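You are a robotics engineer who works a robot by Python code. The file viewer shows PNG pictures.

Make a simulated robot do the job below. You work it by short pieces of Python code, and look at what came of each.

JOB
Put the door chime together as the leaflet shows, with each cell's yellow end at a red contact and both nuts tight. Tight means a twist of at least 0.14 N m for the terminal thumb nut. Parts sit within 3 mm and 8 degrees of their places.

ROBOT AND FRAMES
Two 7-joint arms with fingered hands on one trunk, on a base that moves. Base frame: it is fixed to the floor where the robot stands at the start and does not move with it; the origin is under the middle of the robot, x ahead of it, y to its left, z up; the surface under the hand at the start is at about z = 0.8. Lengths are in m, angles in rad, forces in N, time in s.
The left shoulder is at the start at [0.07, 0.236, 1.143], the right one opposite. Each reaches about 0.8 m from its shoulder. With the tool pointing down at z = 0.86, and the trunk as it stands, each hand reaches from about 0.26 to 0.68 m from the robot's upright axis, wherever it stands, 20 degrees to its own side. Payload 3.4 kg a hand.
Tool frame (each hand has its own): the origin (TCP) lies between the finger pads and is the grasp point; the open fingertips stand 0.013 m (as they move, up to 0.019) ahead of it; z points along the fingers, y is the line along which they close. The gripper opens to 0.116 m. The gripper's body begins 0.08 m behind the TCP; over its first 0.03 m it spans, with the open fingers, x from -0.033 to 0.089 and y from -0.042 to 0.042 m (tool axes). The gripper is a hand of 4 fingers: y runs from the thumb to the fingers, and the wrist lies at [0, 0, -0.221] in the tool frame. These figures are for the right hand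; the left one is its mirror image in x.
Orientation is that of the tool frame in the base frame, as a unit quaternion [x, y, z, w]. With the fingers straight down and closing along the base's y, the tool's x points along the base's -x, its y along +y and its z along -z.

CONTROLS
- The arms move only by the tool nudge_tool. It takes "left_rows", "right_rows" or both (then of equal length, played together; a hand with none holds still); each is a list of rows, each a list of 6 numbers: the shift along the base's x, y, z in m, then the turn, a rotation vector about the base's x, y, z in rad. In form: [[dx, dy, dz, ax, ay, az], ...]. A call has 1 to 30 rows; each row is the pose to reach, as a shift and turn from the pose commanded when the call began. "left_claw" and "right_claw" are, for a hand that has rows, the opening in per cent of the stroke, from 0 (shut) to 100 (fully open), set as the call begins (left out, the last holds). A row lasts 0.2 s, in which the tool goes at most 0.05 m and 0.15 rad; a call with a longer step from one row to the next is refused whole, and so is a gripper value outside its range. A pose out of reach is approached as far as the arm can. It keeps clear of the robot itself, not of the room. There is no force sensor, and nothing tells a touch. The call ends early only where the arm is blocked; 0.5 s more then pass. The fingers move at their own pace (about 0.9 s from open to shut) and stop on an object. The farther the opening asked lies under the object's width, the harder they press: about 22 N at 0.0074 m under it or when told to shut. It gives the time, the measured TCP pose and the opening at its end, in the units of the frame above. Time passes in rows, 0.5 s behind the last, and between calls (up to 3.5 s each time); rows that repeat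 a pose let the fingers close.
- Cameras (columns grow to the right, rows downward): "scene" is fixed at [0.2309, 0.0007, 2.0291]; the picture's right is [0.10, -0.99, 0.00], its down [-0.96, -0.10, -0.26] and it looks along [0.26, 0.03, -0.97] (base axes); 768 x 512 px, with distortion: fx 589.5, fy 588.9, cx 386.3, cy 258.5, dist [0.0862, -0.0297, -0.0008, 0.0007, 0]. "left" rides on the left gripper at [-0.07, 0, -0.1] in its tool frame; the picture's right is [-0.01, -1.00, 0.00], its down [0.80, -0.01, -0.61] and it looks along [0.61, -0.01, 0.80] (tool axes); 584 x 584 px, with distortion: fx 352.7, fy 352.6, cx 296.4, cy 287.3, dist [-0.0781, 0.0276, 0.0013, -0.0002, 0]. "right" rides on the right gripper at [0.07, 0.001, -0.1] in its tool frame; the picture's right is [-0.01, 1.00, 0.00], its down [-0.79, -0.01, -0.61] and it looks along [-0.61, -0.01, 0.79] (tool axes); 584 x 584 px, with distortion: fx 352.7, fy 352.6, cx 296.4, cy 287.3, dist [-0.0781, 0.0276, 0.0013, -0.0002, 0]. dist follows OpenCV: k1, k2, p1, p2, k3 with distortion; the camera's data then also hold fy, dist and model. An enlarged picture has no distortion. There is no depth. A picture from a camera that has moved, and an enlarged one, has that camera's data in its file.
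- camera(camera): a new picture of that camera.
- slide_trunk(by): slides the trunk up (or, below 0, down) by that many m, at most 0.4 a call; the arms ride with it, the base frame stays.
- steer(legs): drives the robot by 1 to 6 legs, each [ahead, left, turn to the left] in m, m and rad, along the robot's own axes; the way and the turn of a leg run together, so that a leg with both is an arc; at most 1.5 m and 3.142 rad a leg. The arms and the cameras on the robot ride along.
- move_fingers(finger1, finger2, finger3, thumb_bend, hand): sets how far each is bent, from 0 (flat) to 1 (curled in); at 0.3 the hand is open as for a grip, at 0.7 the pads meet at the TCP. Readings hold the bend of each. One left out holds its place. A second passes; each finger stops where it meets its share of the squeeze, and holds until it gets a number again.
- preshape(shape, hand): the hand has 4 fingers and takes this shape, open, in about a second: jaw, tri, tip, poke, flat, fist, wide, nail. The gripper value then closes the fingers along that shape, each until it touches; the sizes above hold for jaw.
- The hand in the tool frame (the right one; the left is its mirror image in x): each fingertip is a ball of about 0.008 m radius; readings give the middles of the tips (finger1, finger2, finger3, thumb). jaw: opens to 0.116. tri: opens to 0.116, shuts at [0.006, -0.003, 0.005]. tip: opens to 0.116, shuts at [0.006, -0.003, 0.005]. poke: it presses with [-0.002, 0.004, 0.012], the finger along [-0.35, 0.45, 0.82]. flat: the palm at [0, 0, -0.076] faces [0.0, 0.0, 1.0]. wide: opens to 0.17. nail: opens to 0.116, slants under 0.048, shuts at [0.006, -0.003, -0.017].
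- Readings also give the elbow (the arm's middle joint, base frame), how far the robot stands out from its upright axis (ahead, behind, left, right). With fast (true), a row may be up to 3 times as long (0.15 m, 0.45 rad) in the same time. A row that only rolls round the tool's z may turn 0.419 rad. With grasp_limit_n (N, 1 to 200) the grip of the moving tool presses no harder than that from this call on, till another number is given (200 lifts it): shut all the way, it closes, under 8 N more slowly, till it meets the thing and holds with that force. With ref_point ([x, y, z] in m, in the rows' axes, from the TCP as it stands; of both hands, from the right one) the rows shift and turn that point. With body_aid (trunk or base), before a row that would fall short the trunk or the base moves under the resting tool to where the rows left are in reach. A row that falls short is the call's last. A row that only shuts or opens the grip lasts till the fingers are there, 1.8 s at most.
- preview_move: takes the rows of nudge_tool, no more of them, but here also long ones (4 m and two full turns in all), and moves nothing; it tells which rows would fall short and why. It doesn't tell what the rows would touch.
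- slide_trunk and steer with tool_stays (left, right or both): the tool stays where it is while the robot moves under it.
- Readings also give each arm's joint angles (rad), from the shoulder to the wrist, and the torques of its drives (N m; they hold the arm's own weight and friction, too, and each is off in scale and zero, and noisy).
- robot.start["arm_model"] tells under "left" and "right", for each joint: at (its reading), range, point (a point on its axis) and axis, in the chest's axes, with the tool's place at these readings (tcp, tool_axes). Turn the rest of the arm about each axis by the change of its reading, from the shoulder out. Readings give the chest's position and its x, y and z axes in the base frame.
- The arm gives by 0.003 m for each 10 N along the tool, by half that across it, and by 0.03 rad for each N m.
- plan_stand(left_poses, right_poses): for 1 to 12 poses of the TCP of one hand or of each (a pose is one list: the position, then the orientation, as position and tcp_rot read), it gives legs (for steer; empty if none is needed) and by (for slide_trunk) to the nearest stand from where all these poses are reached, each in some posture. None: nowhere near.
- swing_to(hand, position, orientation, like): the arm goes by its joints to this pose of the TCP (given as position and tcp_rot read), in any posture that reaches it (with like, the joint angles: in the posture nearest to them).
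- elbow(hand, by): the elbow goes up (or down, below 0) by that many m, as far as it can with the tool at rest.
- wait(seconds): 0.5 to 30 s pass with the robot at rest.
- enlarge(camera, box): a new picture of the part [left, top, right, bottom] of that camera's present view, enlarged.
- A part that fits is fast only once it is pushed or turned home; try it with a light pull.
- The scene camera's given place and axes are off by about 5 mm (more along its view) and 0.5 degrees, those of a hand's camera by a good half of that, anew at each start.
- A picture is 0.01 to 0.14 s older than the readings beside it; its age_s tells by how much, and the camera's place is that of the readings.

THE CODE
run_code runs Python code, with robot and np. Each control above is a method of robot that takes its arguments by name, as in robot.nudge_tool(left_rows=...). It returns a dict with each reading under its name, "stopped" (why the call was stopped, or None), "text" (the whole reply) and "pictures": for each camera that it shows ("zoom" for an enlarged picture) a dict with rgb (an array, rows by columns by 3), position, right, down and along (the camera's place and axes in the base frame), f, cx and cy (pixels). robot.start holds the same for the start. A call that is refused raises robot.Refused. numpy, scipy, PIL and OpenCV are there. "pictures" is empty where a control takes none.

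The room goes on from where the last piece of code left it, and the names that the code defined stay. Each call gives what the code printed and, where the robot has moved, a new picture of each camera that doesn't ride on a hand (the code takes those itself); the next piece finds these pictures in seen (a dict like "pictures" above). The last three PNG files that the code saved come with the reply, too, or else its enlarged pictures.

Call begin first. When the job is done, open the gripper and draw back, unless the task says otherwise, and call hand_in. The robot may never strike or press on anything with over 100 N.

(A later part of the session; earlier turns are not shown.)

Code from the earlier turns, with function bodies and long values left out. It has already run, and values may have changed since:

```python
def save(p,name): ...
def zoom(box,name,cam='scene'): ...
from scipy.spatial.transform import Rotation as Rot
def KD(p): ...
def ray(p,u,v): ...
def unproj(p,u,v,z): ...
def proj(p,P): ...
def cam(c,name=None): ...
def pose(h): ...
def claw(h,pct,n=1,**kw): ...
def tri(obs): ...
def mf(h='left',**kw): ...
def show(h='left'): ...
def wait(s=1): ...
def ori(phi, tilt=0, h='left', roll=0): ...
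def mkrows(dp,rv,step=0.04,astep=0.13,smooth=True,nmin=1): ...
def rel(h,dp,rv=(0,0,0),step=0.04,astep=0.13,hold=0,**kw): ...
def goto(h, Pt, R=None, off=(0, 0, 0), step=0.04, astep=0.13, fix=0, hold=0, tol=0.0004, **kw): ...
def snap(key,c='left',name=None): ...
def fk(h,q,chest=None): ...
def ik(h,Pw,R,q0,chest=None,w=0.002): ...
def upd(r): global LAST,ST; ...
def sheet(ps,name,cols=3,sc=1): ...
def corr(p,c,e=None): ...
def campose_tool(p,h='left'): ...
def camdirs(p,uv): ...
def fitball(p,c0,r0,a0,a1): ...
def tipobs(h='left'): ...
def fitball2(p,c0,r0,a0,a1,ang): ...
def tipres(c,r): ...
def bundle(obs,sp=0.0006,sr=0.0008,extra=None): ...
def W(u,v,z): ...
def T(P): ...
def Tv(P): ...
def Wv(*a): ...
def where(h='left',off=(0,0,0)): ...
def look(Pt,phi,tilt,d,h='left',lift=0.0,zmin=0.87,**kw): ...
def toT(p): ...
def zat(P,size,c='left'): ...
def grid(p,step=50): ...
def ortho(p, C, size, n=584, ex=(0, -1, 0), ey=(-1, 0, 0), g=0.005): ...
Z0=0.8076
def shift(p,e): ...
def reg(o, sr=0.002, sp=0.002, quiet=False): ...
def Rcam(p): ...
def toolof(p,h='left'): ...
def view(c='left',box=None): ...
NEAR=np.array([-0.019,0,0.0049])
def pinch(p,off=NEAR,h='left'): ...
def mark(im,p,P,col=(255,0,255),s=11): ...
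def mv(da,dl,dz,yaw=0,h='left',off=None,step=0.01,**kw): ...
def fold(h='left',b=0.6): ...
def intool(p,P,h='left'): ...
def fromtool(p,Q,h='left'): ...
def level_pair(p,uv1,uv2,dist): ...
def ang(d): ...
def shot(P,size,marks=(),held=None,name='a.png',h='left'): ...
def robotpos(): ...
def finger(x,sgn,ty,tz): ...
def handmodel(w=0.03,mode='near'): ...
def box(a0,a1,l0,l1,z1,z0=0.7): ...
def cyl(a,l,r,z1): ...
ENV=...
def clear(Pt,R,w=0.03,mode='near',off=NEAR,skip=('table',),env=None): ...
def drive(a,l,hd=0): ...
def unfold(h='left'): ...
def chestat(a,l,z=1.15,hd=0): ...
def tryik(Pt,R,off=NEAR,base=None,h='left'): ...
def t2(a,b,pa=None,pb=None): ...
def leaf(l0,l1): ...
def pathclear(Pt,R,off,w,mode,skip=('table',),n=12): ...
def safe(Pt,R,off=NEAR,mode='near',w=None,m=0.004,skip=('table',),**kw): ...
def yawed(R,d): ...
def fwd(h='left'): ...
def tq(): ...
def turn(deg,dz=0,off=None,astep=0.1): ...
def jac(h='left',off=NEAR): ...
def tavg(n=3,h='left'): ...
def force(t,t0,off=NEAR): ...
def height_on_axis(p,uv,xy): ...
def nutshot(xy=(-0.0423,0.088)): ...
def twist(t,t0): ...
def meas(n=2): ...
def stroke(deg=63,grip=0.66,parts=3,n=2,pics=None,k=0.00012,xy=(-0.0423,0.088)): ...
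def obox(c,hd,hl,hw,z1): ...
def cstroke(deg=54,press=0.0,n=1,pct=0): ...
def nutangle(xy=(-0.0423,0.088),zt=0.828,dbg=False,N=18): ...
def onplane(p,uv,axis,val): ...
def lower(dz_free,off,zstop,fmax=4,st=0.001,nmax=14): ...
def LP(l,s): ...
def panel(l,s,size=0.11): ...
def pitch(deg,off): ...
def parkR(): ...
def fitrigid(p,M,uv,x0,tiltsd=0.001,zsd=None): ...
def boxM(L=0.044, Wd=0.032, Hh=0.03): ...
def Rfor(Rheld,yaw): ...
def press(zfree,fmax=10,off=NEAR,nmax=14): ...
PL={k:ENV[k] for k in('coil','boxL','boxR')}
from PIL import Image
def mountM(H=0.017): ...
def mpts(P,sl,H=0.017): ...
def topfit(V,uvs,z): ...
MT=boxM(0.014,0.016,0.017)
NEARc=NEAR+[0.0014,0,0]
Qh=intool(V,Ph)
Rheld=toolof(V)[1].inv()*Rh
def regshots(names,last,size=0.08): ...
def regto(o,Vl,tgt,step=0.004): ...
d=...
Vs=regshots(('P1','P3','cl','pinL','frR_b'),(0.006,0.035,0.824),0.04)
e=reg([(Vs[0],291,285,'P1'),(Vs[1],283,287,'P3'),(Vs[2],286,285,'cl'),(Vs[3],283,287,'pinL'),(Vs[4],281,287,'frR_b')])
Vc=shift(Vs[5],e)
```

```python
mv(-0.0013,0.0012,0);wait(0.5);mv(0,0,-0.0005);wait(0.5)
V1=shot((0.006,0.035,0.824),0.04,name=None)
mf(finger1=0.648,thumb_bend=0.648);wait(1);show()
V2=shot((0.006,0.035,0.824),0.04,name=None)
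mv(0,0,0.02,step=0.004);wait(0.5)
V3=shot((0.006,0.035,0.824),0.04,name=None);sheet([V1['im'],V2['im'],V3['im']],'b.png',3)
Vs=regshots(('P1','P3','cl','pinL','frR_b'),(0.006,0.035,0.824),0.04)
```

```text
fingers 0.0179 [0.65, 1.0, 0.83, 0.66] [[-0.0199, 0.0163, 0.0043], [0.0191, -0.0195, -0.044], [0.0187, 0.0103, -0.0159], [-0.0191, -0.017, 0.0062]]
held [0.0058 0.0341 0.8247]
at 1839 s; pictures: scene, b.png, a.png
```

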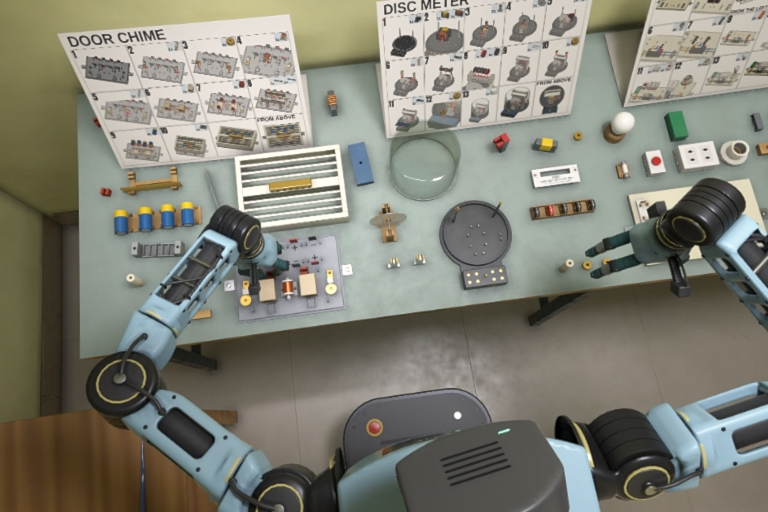

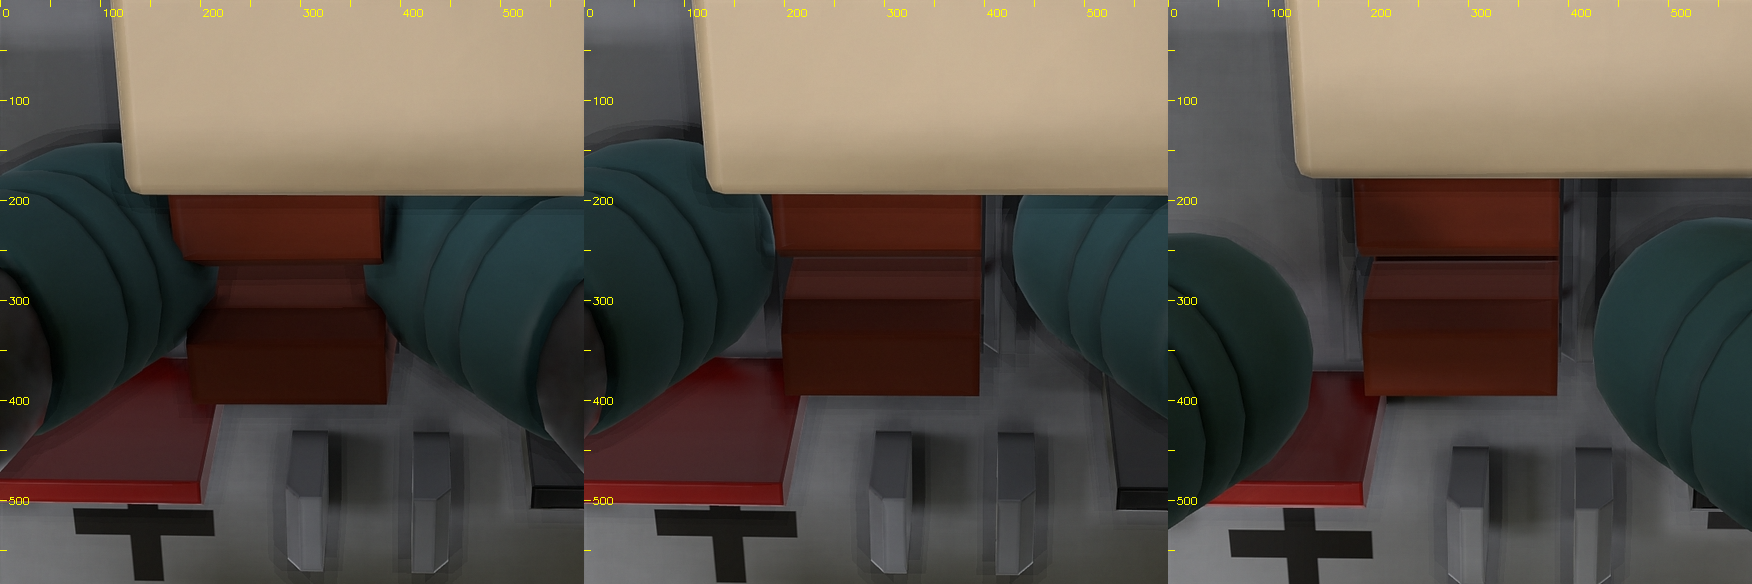

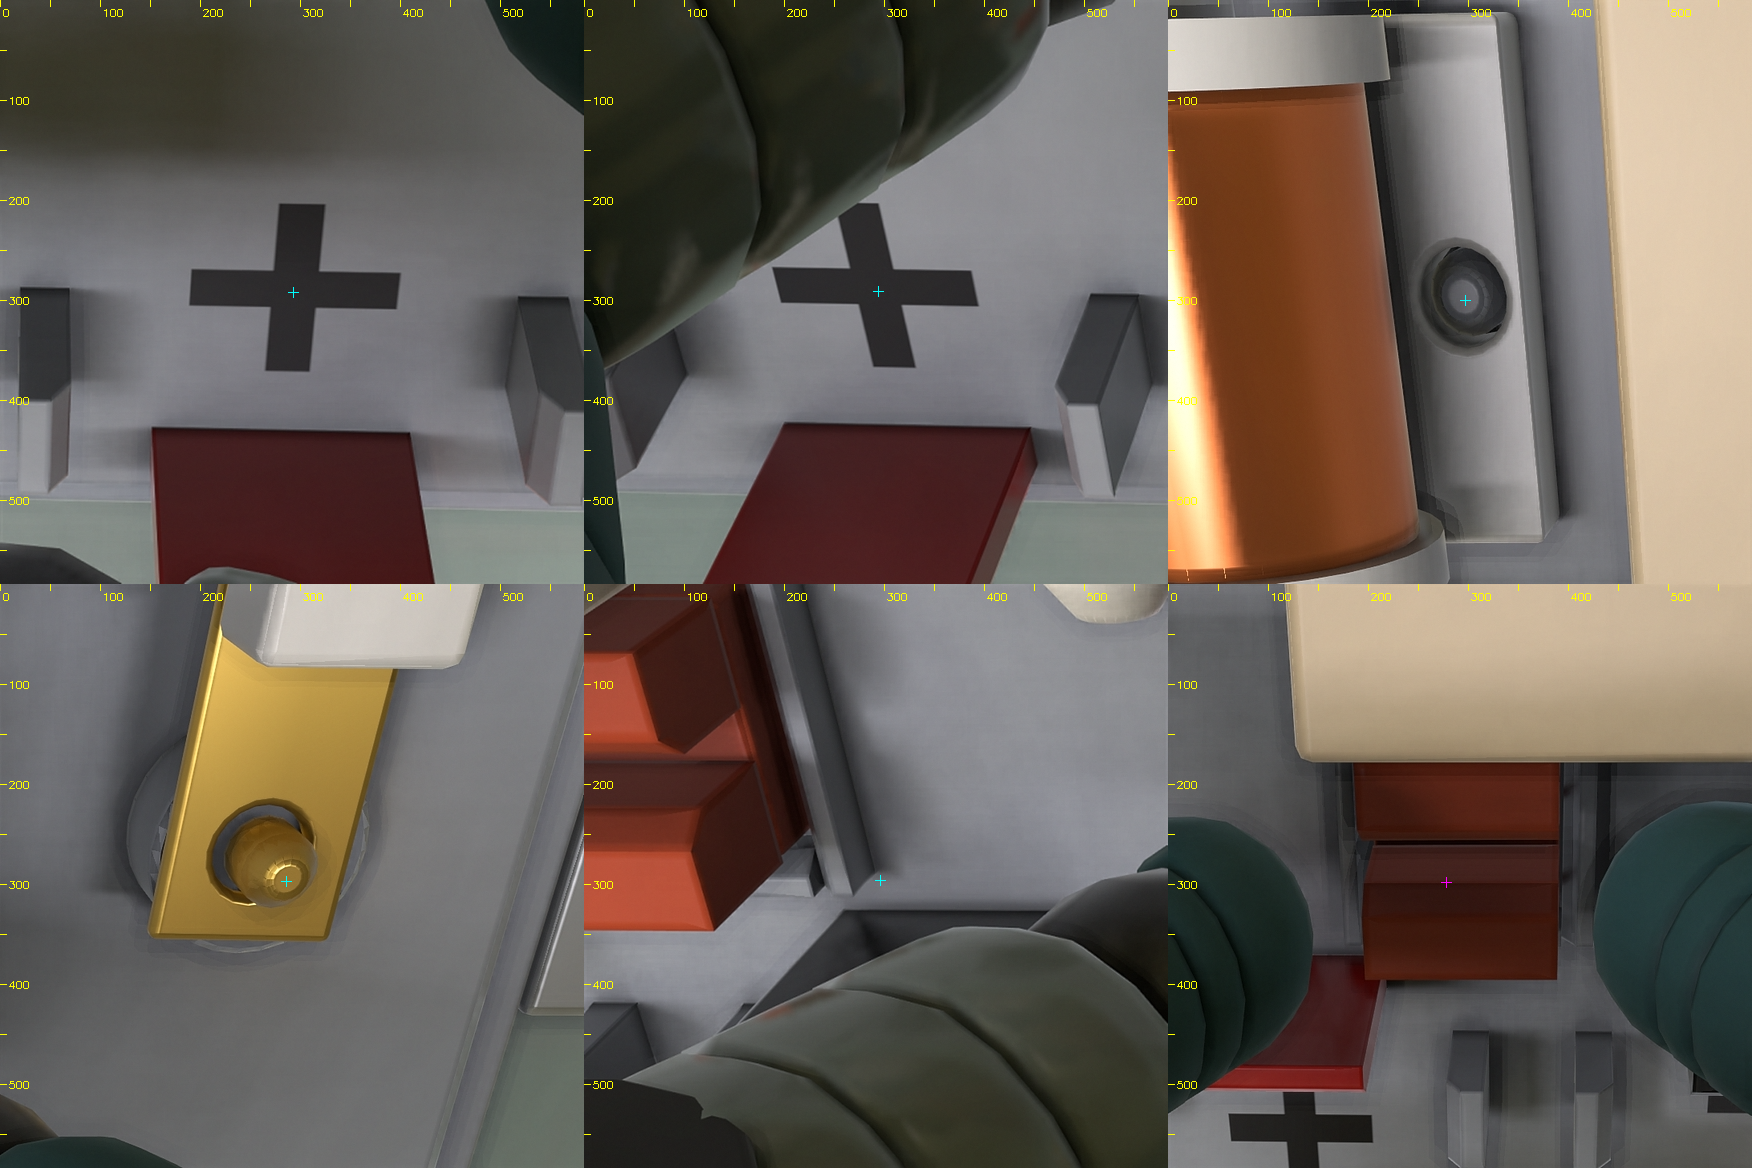

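```python
e=reg([(Vs[0],295,289,'P1'),(Vs[1],292,286,'P3'),(Vs[2],295,295,'cl'),(Vs[3],284,291,'pinL'),(Vs[4],289,288,'frR_b')])
Vc=shift(Vs[5],e);print(unproj(Vc,198,395,0.8246),unproj(Vc,389,395,0.8246))
P=pinch(Vc,NEARc);mf(finger1=0.695,thumb_bend=0.695);wait(1);show()
mv(0.006-P[0],0.035-P[1],0,step=0.003)
press(0.833,fmax=8,nmax=10)
mv(0,0,0.03);V=shot((0.006,0.0,0.824),0.12)
```

```text
reg [ 0.0004  0.0002 -0.     -0.0003  0.0002  0.0001] res mm [-0.21 -0.11 -0.1   0.04 -0.07 -0.12  0.09  0.03  0.25  0.18]
[0.0136 0.0283 0.8246] [0.0135 0.0421 0.8246]
fingers 0.0041 [0.69, 1.0, 0.83, 0.69] [[-0.0181, 0.0097, 0.0058], [0.0191, -0.0195, -0.044], [0.0187, 0.0103, -0.0159], [-0.0177, -0.009, 0.0059]]
0.8324 -0.2 | 0.8319 -0.2 | 0.8307 0.0 | 0.8304 0.5 | 0.8296 2.8 | 0.8286 2.5 | 0.8283 1.8 | 0.8297 7.8 | 0.8289 7.2 | 0.8284 7.3 |
at 1857 s; pictures: scene, a.png
```

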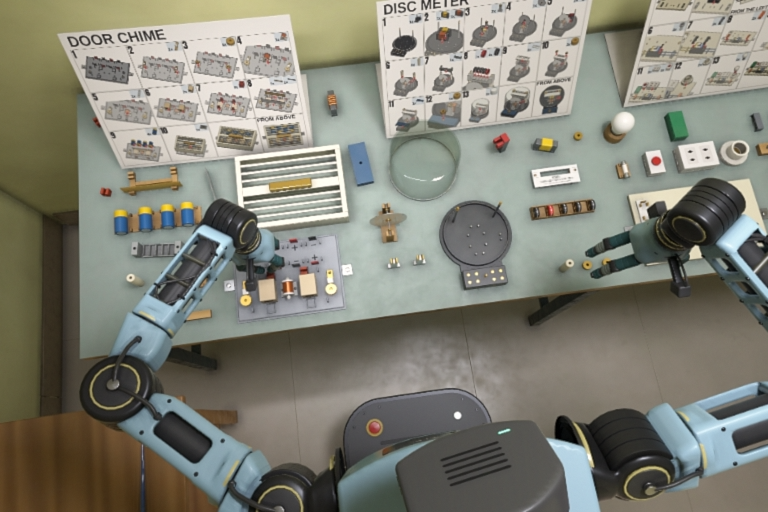

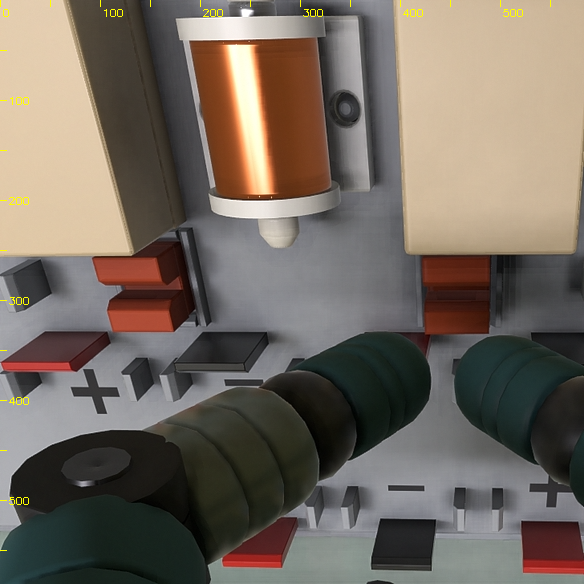

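```python
goto('left',(-0.02,0.06,0.98),ori(0,0),off=NEAR);unfold();claw('left',24,2);show()
drive(-0.45,-0.03)
where('left',NEAR)
print(safe((0.05,0.33,0.98),ori(40,0),mode='all'))
drive(-0.30,-0.02);where('left',NEAR)
for P,R in (((0.242,0.369,0.8125),ori(78,0)),((0.242,0.369,0.90),ori(78,0))): tryik(P,R);print(clear(P,R,0.026,'all',NEAR,skip=('table','red1'))[:3])
```

```text
jaw 0.1155 [0.3, 0.29, 0.3, 0.3] [[-0.019, 0.0649, 0.0058], [0.0189, 0.0664, 0.0048], [0.0182, -0.0662, 0.0047], [-0.0181, -0.0666, 0.0054]]
jaw 0.0269 [0.6, 0.6, 0.61, 0.61] [[-0.0185, 0.022, 0.0051], [0.0187, 0.0211, 0.0049], [0.019, -0.0224, 0.0052], [-0.0176, -0.022, 0.0058]]
robot at [-0.4737 -0.2503] heading -0.1 chest z 1.1588 [0.526, 0.263, 0.536, 0.571]
robot at [-0.4475 -0.0352] heading 0.2 chest z 1.1591 [0.526, 0.263, 0.537, 0.57]
left pt [0.0059 0.2774 0.9813] phi -0.4 tilt -0.3 roll -0.0 q [1.862, 1.107, -1.777, 1.752, 1.709, -1.606, -0.944] w 0.0268
[(0.1228, 'spacer'), (0.1408, 'cells')]
robot at [-0.4475 -0.0351] heading 0.1 chest z 1.1596 [0.574, 0.263, 0.527, 0.571]
robot at [-0.3036 -0.016 ] heading 0.2 chest z 1.1594 [0.573, 0.263, 0.527, 0.571]
left pt [0.1977 0.3436 0.9823] phi 40.0 tilt 0.0 roll 0.0 q [1.822, 1.08, -1.758, 1.477, 1.682, -1.616, -0.485] w 0.0268
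[ 1.5282  0.8894 -1.934   1.093   1.7377 -1.2085 -0.032 ] 0.0 elbow [-0.0399  0.4101  1.1419]
[(0.009, 'cells'), (0.0261, 'leafC'), (0.0281, 'brass')]
[ 1.7048  0.9558 -1.9029  1.1927  1.7285 -1.3944  0.0004] 0.0 elbow [-0.0529  0.4223  1.1751]
[(0.0575, 'cells'), (0.0657, 'leafC'), (0.0709, 'brass')]
at 1874 s; pictures: scene
```

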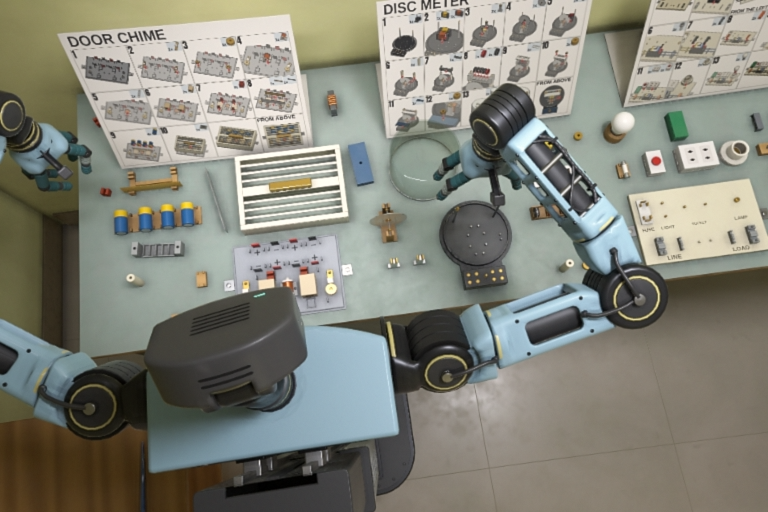

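```python
R1=ori(78,0)
print(safe((0.235,0.369,0.90),R1,mode='all'));wait(0.5);where('left',NEAR)
p=view('left');Image.fromarray(p['rgb']).save('b.png')
V=shot((0.242,0.369,0.812),0.06)
im=ortho(p,(0.24,0.36,0.81),0.2,n=800,g=0.02);Image.fromarray(im).save('c.png')
```

```text
[(0.0555, 'cells'), (0.0693, 'brass')]
left pt [0.2352 0.3698 0.9003] phi 78.0 tilt 0.0 roll -0.2 q [1.639, 1.012, -1.777, 1.264, 1.651, -1.438, 0.033] w 0.0268
at 1876 s; pictures: scene, b.png, a.png, c.png
```

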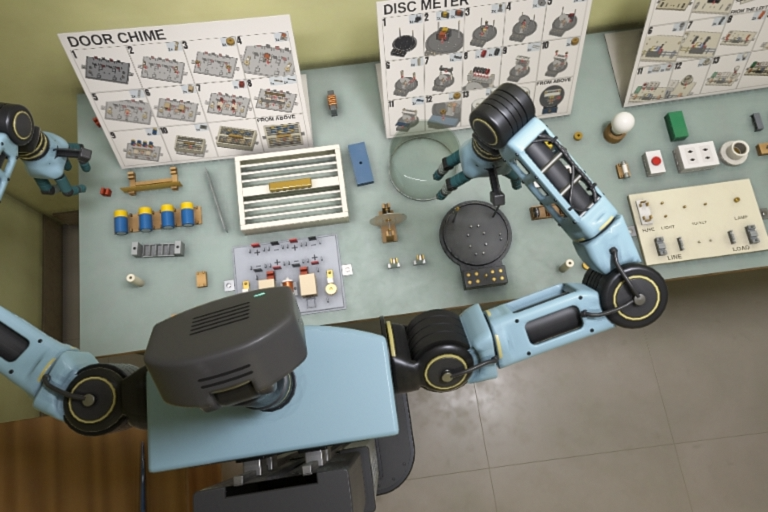

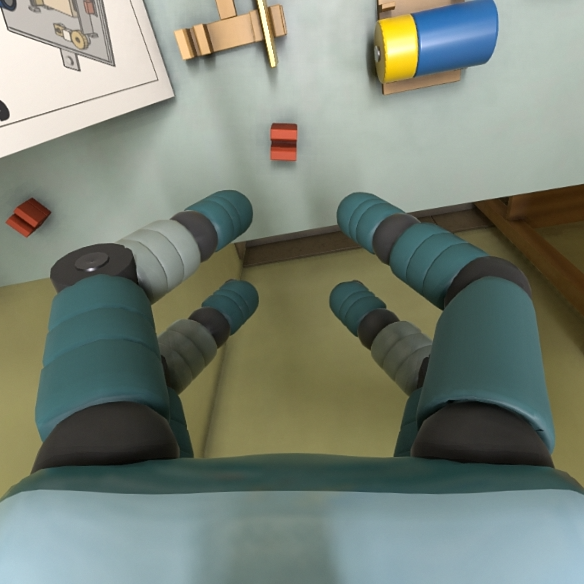

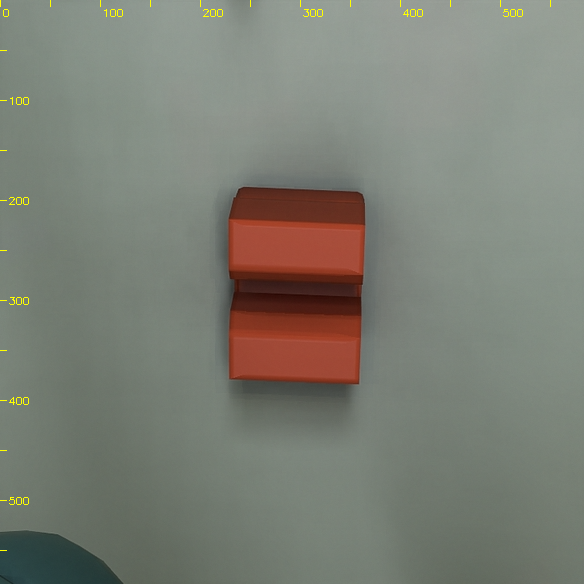

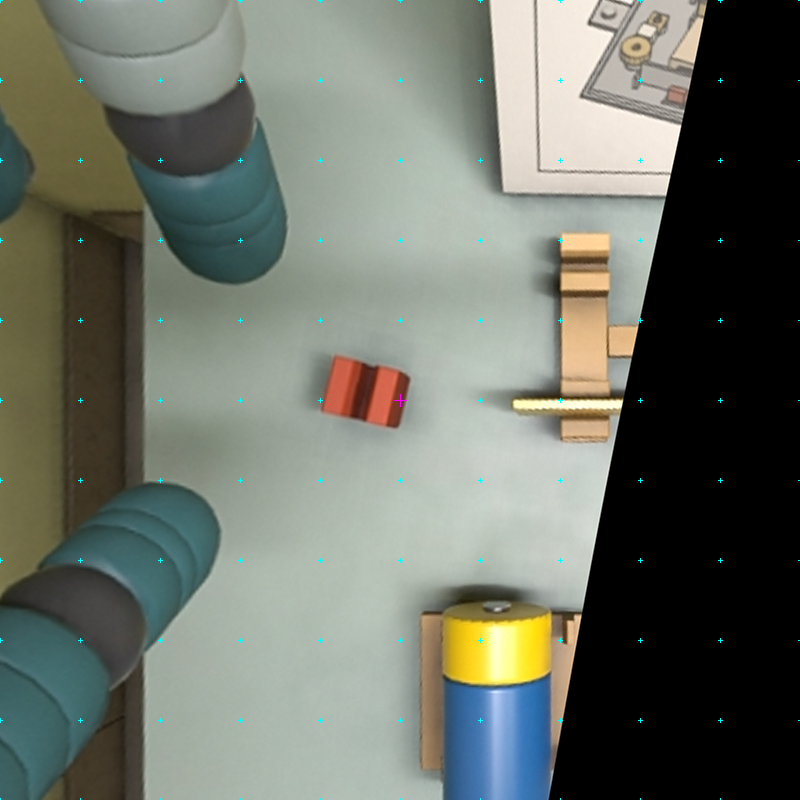

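```python
Vr2=shot((0.412,0.381,0.81),0.06,name='b.png')
Pm,Rm=fitrigid(V,MT[2:],[(229,219),(365,224),(229,379),(359,384)],(0.242,0.369,0.8,78),zsd=0.0005)
yaw=np.degrees(Rm.as_euler('zyx')[0])-78
d=Pm+[0,0,0.028]-pinch(V,NEARc);print(d)
mv(d[0],d[1],0,yaw=yaw,step=0.004);mv(0,0,d[2],step=0.01);wait(0.5)
V=shot(Pm+[0,0,0.015],0.05);print(pinch(V,NEARc));where('left',NEAR)
```

```text
fit [0.2416 0.3685 0.8001] yaw 76.6 tilt [-0. -0.] res [-0.6  0.2  0.2  0.8  0.3 -0.6  0.2 -0.5]
[ 0.0057 -0.0029 -0.072 ]
[0.244  0.3687 0.8269]
left pt [0.2441 0.3665 0.8275] phi 76.9 tilt -0.2 roll -0.0 q [1.47, 0.927, -1.78, 1.136, 1.641, -1.281, -0.023] w 0.0268
at 1879 s; pictures: scene, b.png, a.png
```

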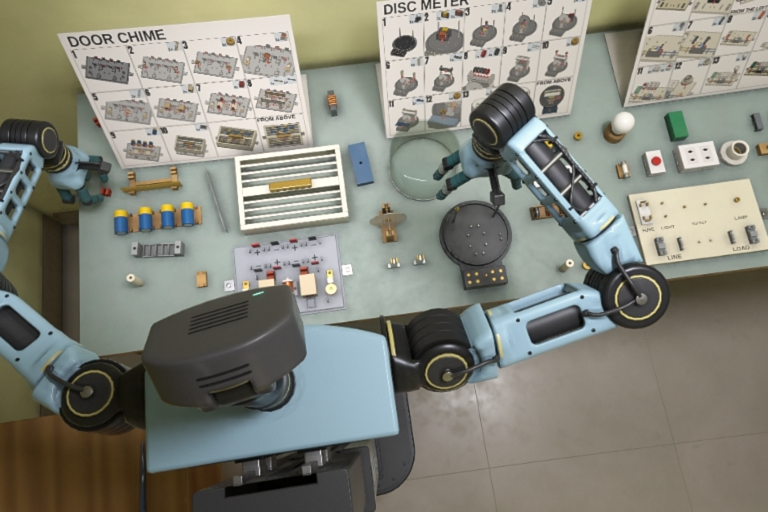

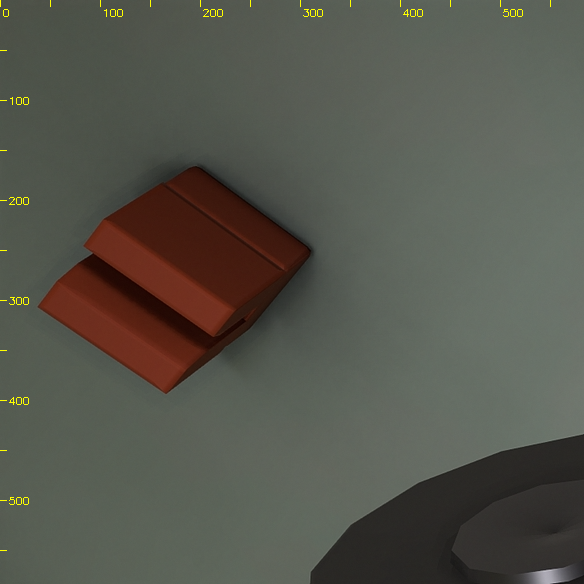

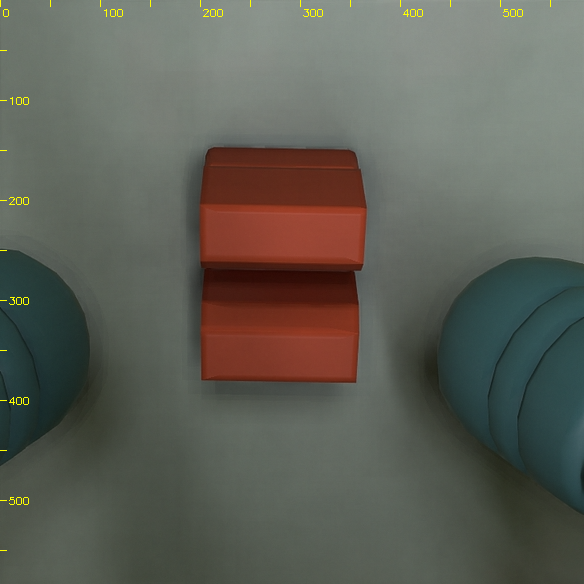

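```python
topfit(Vr2,[(104,219),(237,306),(166,393),(38,307)],0.817)
Pm,Rm=fitrigid(V,MT[2:],[(200,204),(366,206),(202,380),(356,382)],(0.242,0.369,0.8,77),zsd=0.001)
d=Pm+[0,0,0.0132]-pinch(V,NEARc);print(d)
mv(d[0],d[1],0,step=0.004);mv(0,0,d[2],step=0.004);claw('left',16,2);wait(0.5)
V=shot(Pm+[0,0,0.012],0.05);print(pinch(V,NEARc));show()
```

```text
ctr [0.4112 0.3795 0.817 ] sides [0.0139 0.0168 0.0139 0.0161] dirs [ 121.9   28.6  -61.3 -151.5]
fit [0.2423 0.3676 0.7999] yaw 76.8 tilt [-0. -0.] res [-1.   0.5  0.8  0.9 -0.6 -0.8  0.8 -0.7]
[-0.0017 -0.0011 -0.0138]
[0.2398 0.3666 0.8134]
jaw 0.0148 [0.66, 0.67, 0.67, 0.64] [[-0.019, 0.0137, 0.0038], [0.0186, 0.0132, 0.0037], [0.0193, -0.013, 0.0037], [-0.0176, -0.0147, 0.0046]]
at 1883 s; pictures: scene, a.png
```

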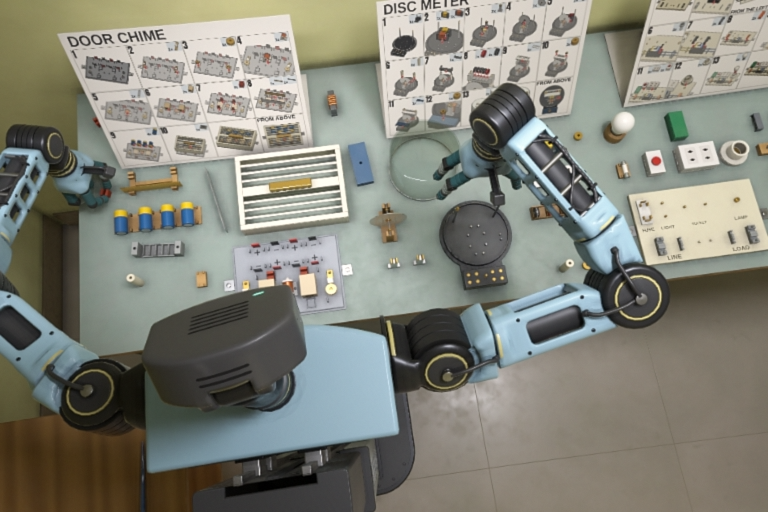

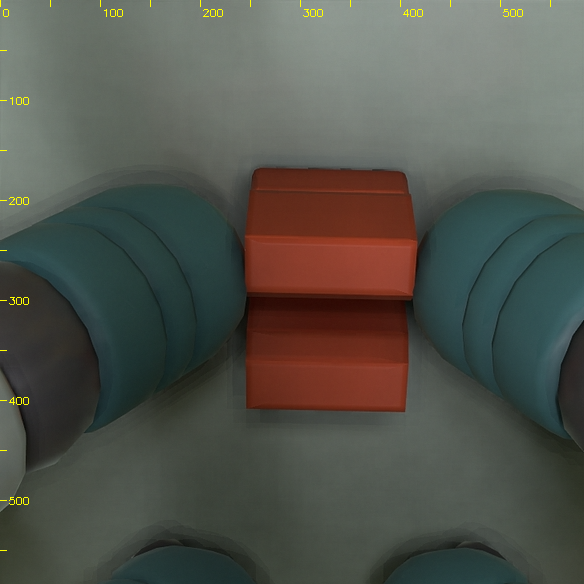

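```python
Pm,Rm=fitrigid(V,MT[2:],[(245,237),(417,239),(247,410),(406,412)],(0.242,0.369,0.8,77),zsd=0.001)
d=Pm+[0,0,0.0132]-pinch(V,NEARc);print(d)
mv(d[0]*0.7,d[1]*0.7,0);claw('left',7,4);wait(0.5);show()
V1=shot(Pm+[0,0,0.012],0.05,name=None);Qm=intool(V1,Pm+[0,0,0.012])
mv(0,0,0.01,step=0.003);mv(0,0,0.06,step=0.01);wait(0.5);V=shot(fromtool(view(),Qm),0.05,name=None);show()
sheet([V1['im'],V['im']],'a.png',2)
```

```text
fit [0.2393 0.3684 0.8003] yaw 76.7 tilt [-0. -0.] res [-1.   0.2  0.5  1.  -0.2 -0.8  0.6 -0.6]
[-0.0005  0.0017  0.0001]
jaw 0.0098 [0.67, 0.71, 0.71, 0.66] [[-0.0193, 0.0136, 0.0038], [0.0197, 0.0069, 0.0021], [0.0191, -0.0057, 0.0024], [-0.0182, -0.0131, 0.0036]]
jaw 0.0104 [0.67, 0.71, 0.71, 0.66] [[-0.0193, 0.0136, 0.0038], [0.0197, 0.0069, 0.0021], [0.0191, -0.0057, 0.0024], [-0.0182, -0.0131, 0.0036]]
at 1890 s; pictures: scene, a.png
```

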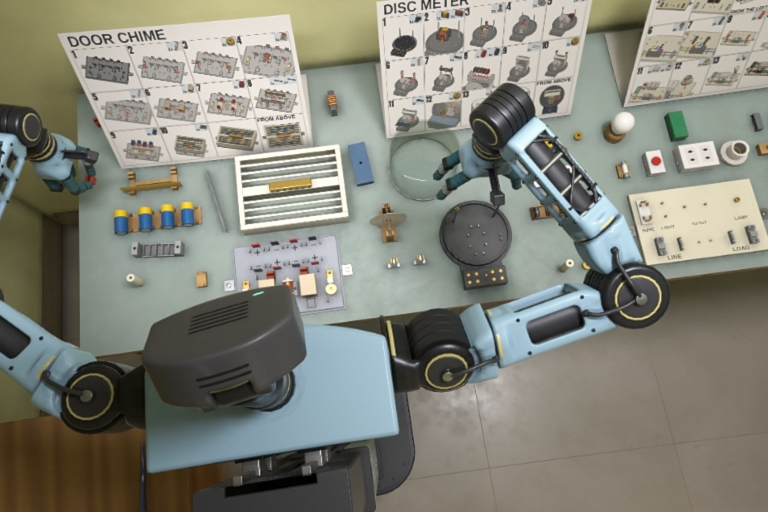

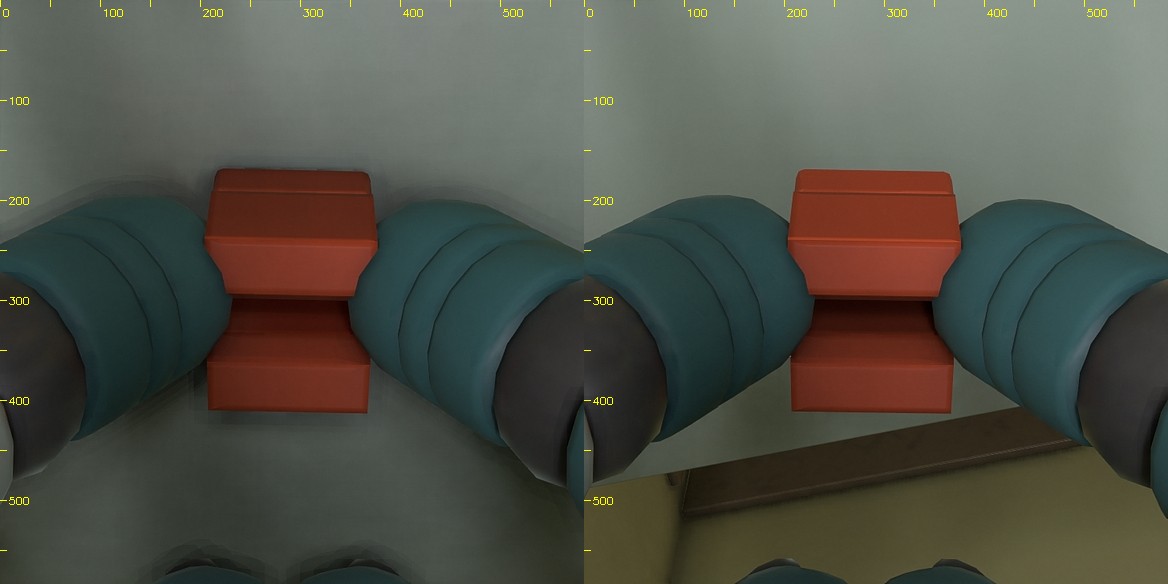

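```python
P0=fromtool(V,Qm)-[0,0,0.012]
Ph,Rh=fitrigid(V,MT[2:],[(204,238),(377,241),(207,411),(368,413)],(P0[0],P0[1],P0[2],77),zsd=0.0005)
Qh=intool(V,Ph);Rheld=toolof(V)[1].inv()*Rh;print(Qh,np.degrees((Rot.from_euler('x',np.pi)*Rheld).as_rotvec()))
del ENV['red1']
print(safe((0.15,0.3,0.97),ori(77,0),mode='all'))
drive(-0.46,-0.03);drive(-0.48,-0.25);where('left',NEAR)
goto('left',(-0.0625,0.042,0.95),ori(130,0),off=NEAR)
Rm0=Rfor(Rheld,180)
for w in (0.011,0.018): print(clear((-0.0625,0.042,Z0),Rm0,w,'all',Qh,skip=('plate',),env=PL)[:4])
goto('left',(-0.0625,0.042,0.90),Rm0,off=Qh)
goto('left',(-0.0635,0.042,0.855),Rm0,off=Qh,step=0.015);wait(0.5);where('left',Qh)
p=view('left');Image.fromarray(p['rgb']).save('b.png')
Vs=regshots(('cl','studL','ffR_f','ffR_b','FL'),(-0.06,0.04,0.83))
```

```text
fit [0.2397 0.3673 0.8716] yaw 76.6 tilt [ 0. -0.] res [-0.2  0.2  0.2 -0.1  0.7 -0.2 -0.7 -0. ]
[-0.0169 -0.      0.0177] [-0.072  -0.0771 -0.2229]
[(0.0454, 'cells'), (0.0543, 'brass')]
robot at [-0.3036 -0.016 ] heading 0.2 chest z 1.1644 [0.511, 0.263, 0.55, 0.571]
robot at [-0.4496 -0.036 ] heading 0.0 chest z 1.1649 [0.509, 0.263, 0.55, 0.572]
robot at [-0.4496 -0.036 ] heading 0.0 chest z 1.1649 [0.509, 0.263, 0.55, 0.572]
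robot at [-0.4821 -0.2506] heading -0.1 chest z 1.1647 [0.51, 0.263, 0.549, 0.573]
left pt [-0.0344  0.0692  0.969 ] phi 76.9 tilt 0.3 roll -0.2 q [1.702, 1.239, -1.63, 1.841, 1.625, -1.623, 0.372] w 0.0104
[(0.0, 'coil'), (0.0021, 'boxL'), (0.0088, 'stopfL'), (0.0111, 'nutL')]
[(0.0, 'coil'), (0.0022, 'boxL'), (0.0061, 'stopfL'), (0.0093, 'nutL')]
left pt [-0.0636  0.0415  0.8548] phi -179.4 tilt -0.1 roll -0.0 q [1.436, 1.279, -1.653, 2.084, 1.429, -1.405, 2.398] w 0.0102
held [-0.0643  0.0426  0.855 ]
at 1901 s; pictures: scene, b.png, a.png
```

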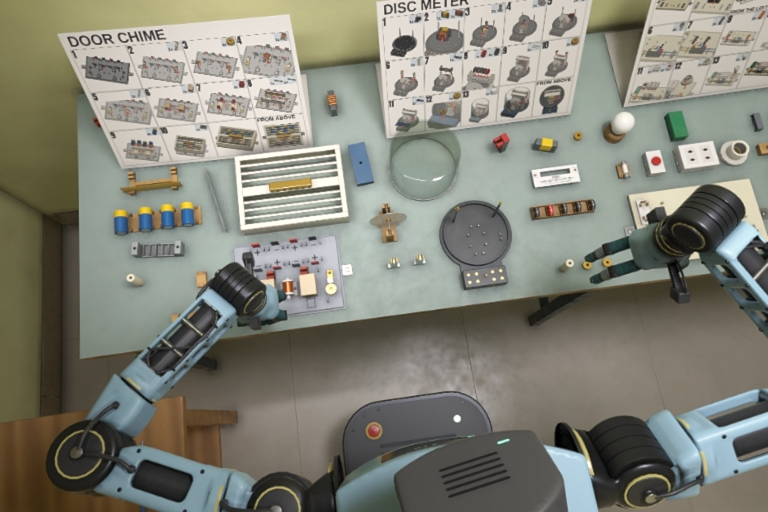

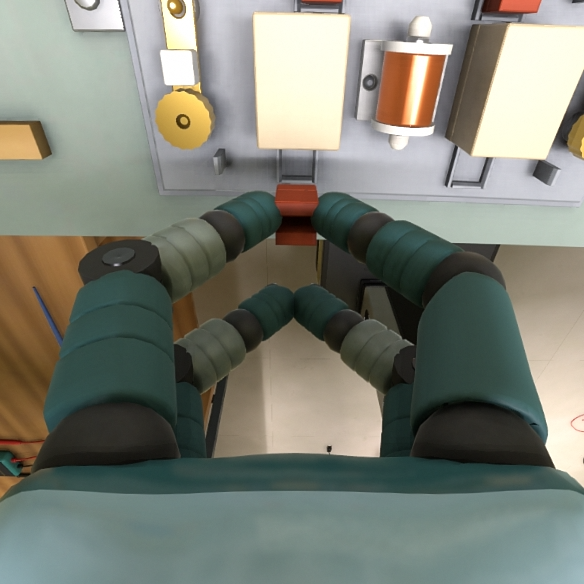

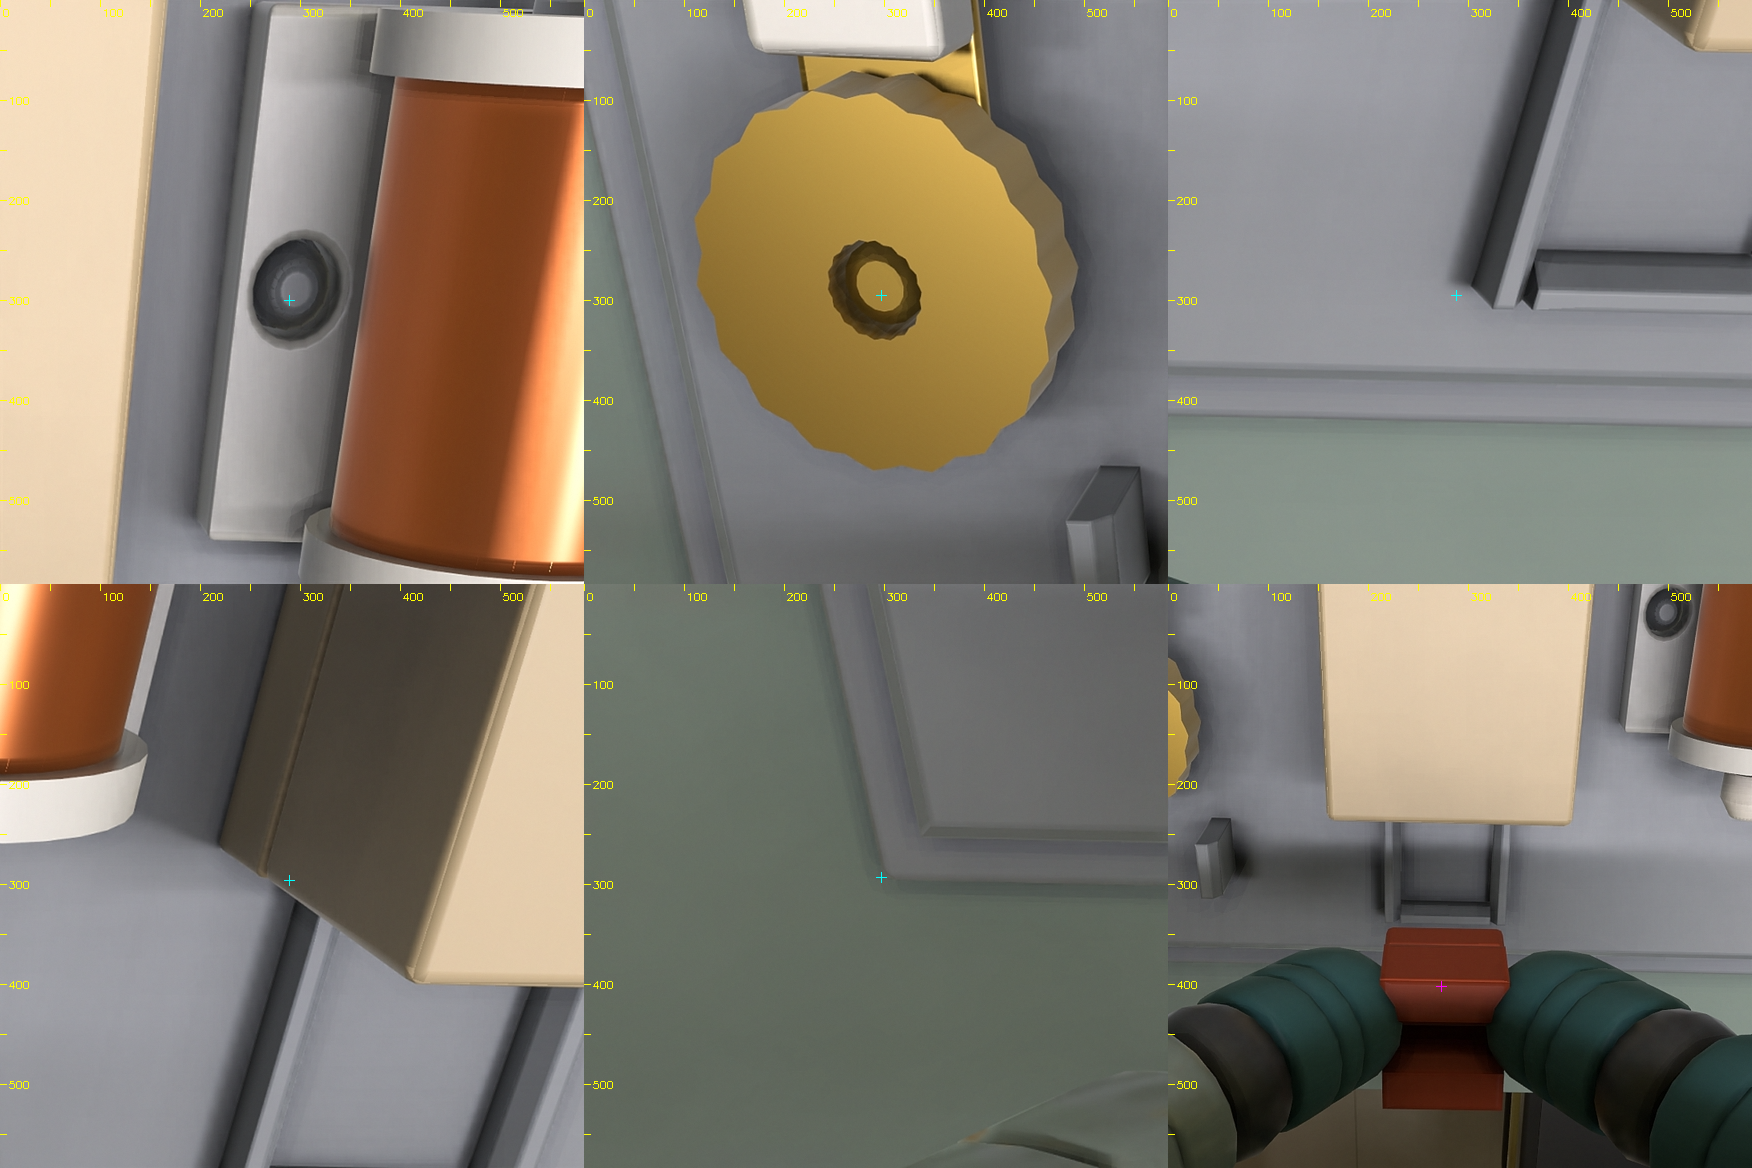

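```python
PL['coil']=box(-0.0455,-0.011,-0.016,0.016,0.8415);PL['plunger']=box(-0.053,-0.0035,-0.005,0.005,0.8325)
print(clear((-0.0625,0.042,Z0),Rm0,0.018,'all',Qh,skip=('plate',),env=PL)[:4])
d=regto([(Vs[0],294,289,'cl'),(Vs[1],296,286,'studL'),(Vs[2],305,287,'ffR_f'),(Vs[4],303,293,'FL')],Vs[5],(-0.0625,0.042,0.8165))
mv(d[0],d[1],0,yaw=-0.5,off=Qh,step=0.004);mv(0,0,d[2],off=Qh,step=0.005);wait(0.5)
Vs=regshots(('cl','studL','ffR_f','cr','FL'),(-0.06,0.04,0.825))
```

```text
[(0.0022, 'boxL'), (0.0049, 'plunger'), (0.0061, 'stopfL'), (0.0064, 'coil')]
reg [-0.0007  0.0003 -0.0007  0.0013 -0.001  -0.0027] res mm [ 0.17 -0.05  0.09  0.16 -0.15  0.   -0.19 -0.15]
held at [-0.065   0.0429  0.8543] [  -0.0242    0.2718 -179.7972]
d [ 0.0025 -0.0009 -0.0378]
held [-0.0641  0.0447  0.8166]
at 1904 s; pictures: scene, a.png
```

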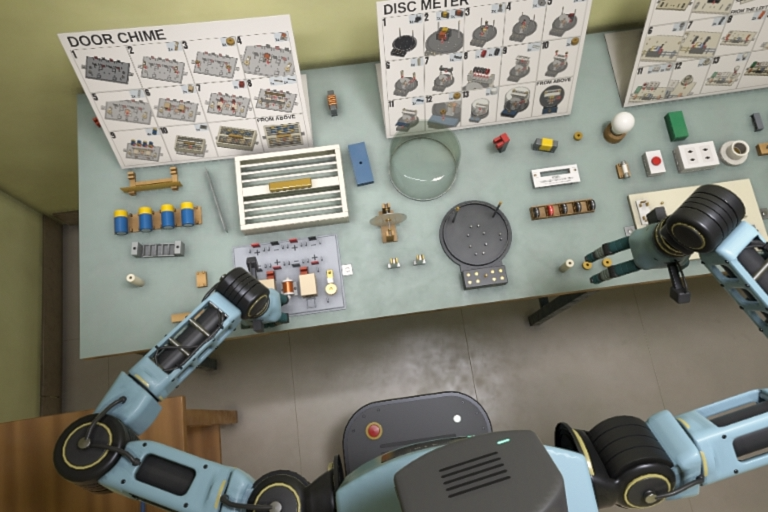

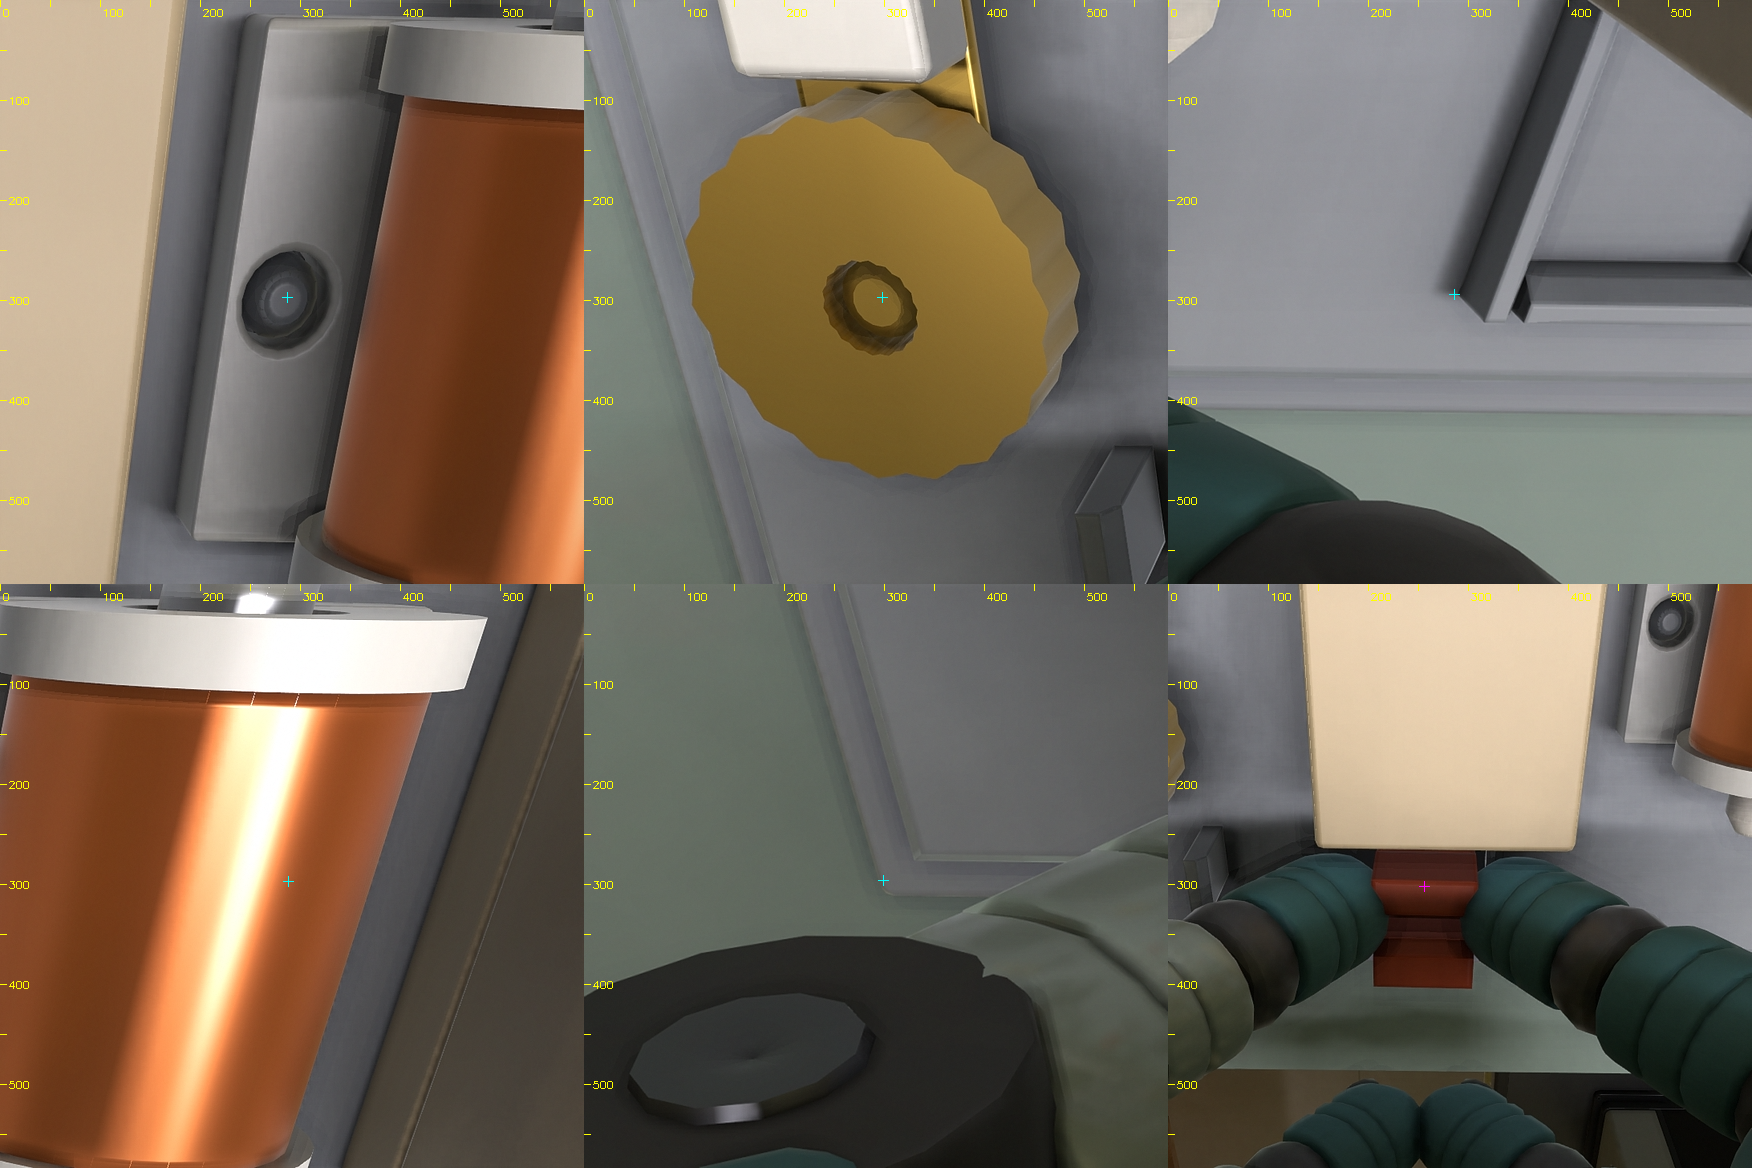

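```python
d=regto([(Vs[0],283,301,'cl'),(Vs[1],293,303,'studL'),(Vs[2],292,296,'ffR_f'),(Vs[4],302,309,'FL')],Vs[5],(-0.0625,0.042,0.8135))
mv(d[0],d[1],0,off=Qh,step=0.004);mv(0,0,d[2],off=Qh,step=0.005);wait(0.5)
Vs=regshots(('cl','studL','ffR_f','pinL','FL'),(-0.06,0.04,0.825))
```

```text
reg [ 0.0002 -0.0001 -0.0005  0.0016 -0.0015 -0.0041] res mm [ 0.19 -0.12  0.1   0.19 -0.19  0.07 -0.19 -0.18]
held at [-0.0639  0.0446  0.8161] [ -0.0402  -0.3334 179.6999]
d [ 0.0014 -0.0026 -0.0026]
held [-0.0616  0.0407  0.8143]
at 1906 s; pictures: scene, a.png
```

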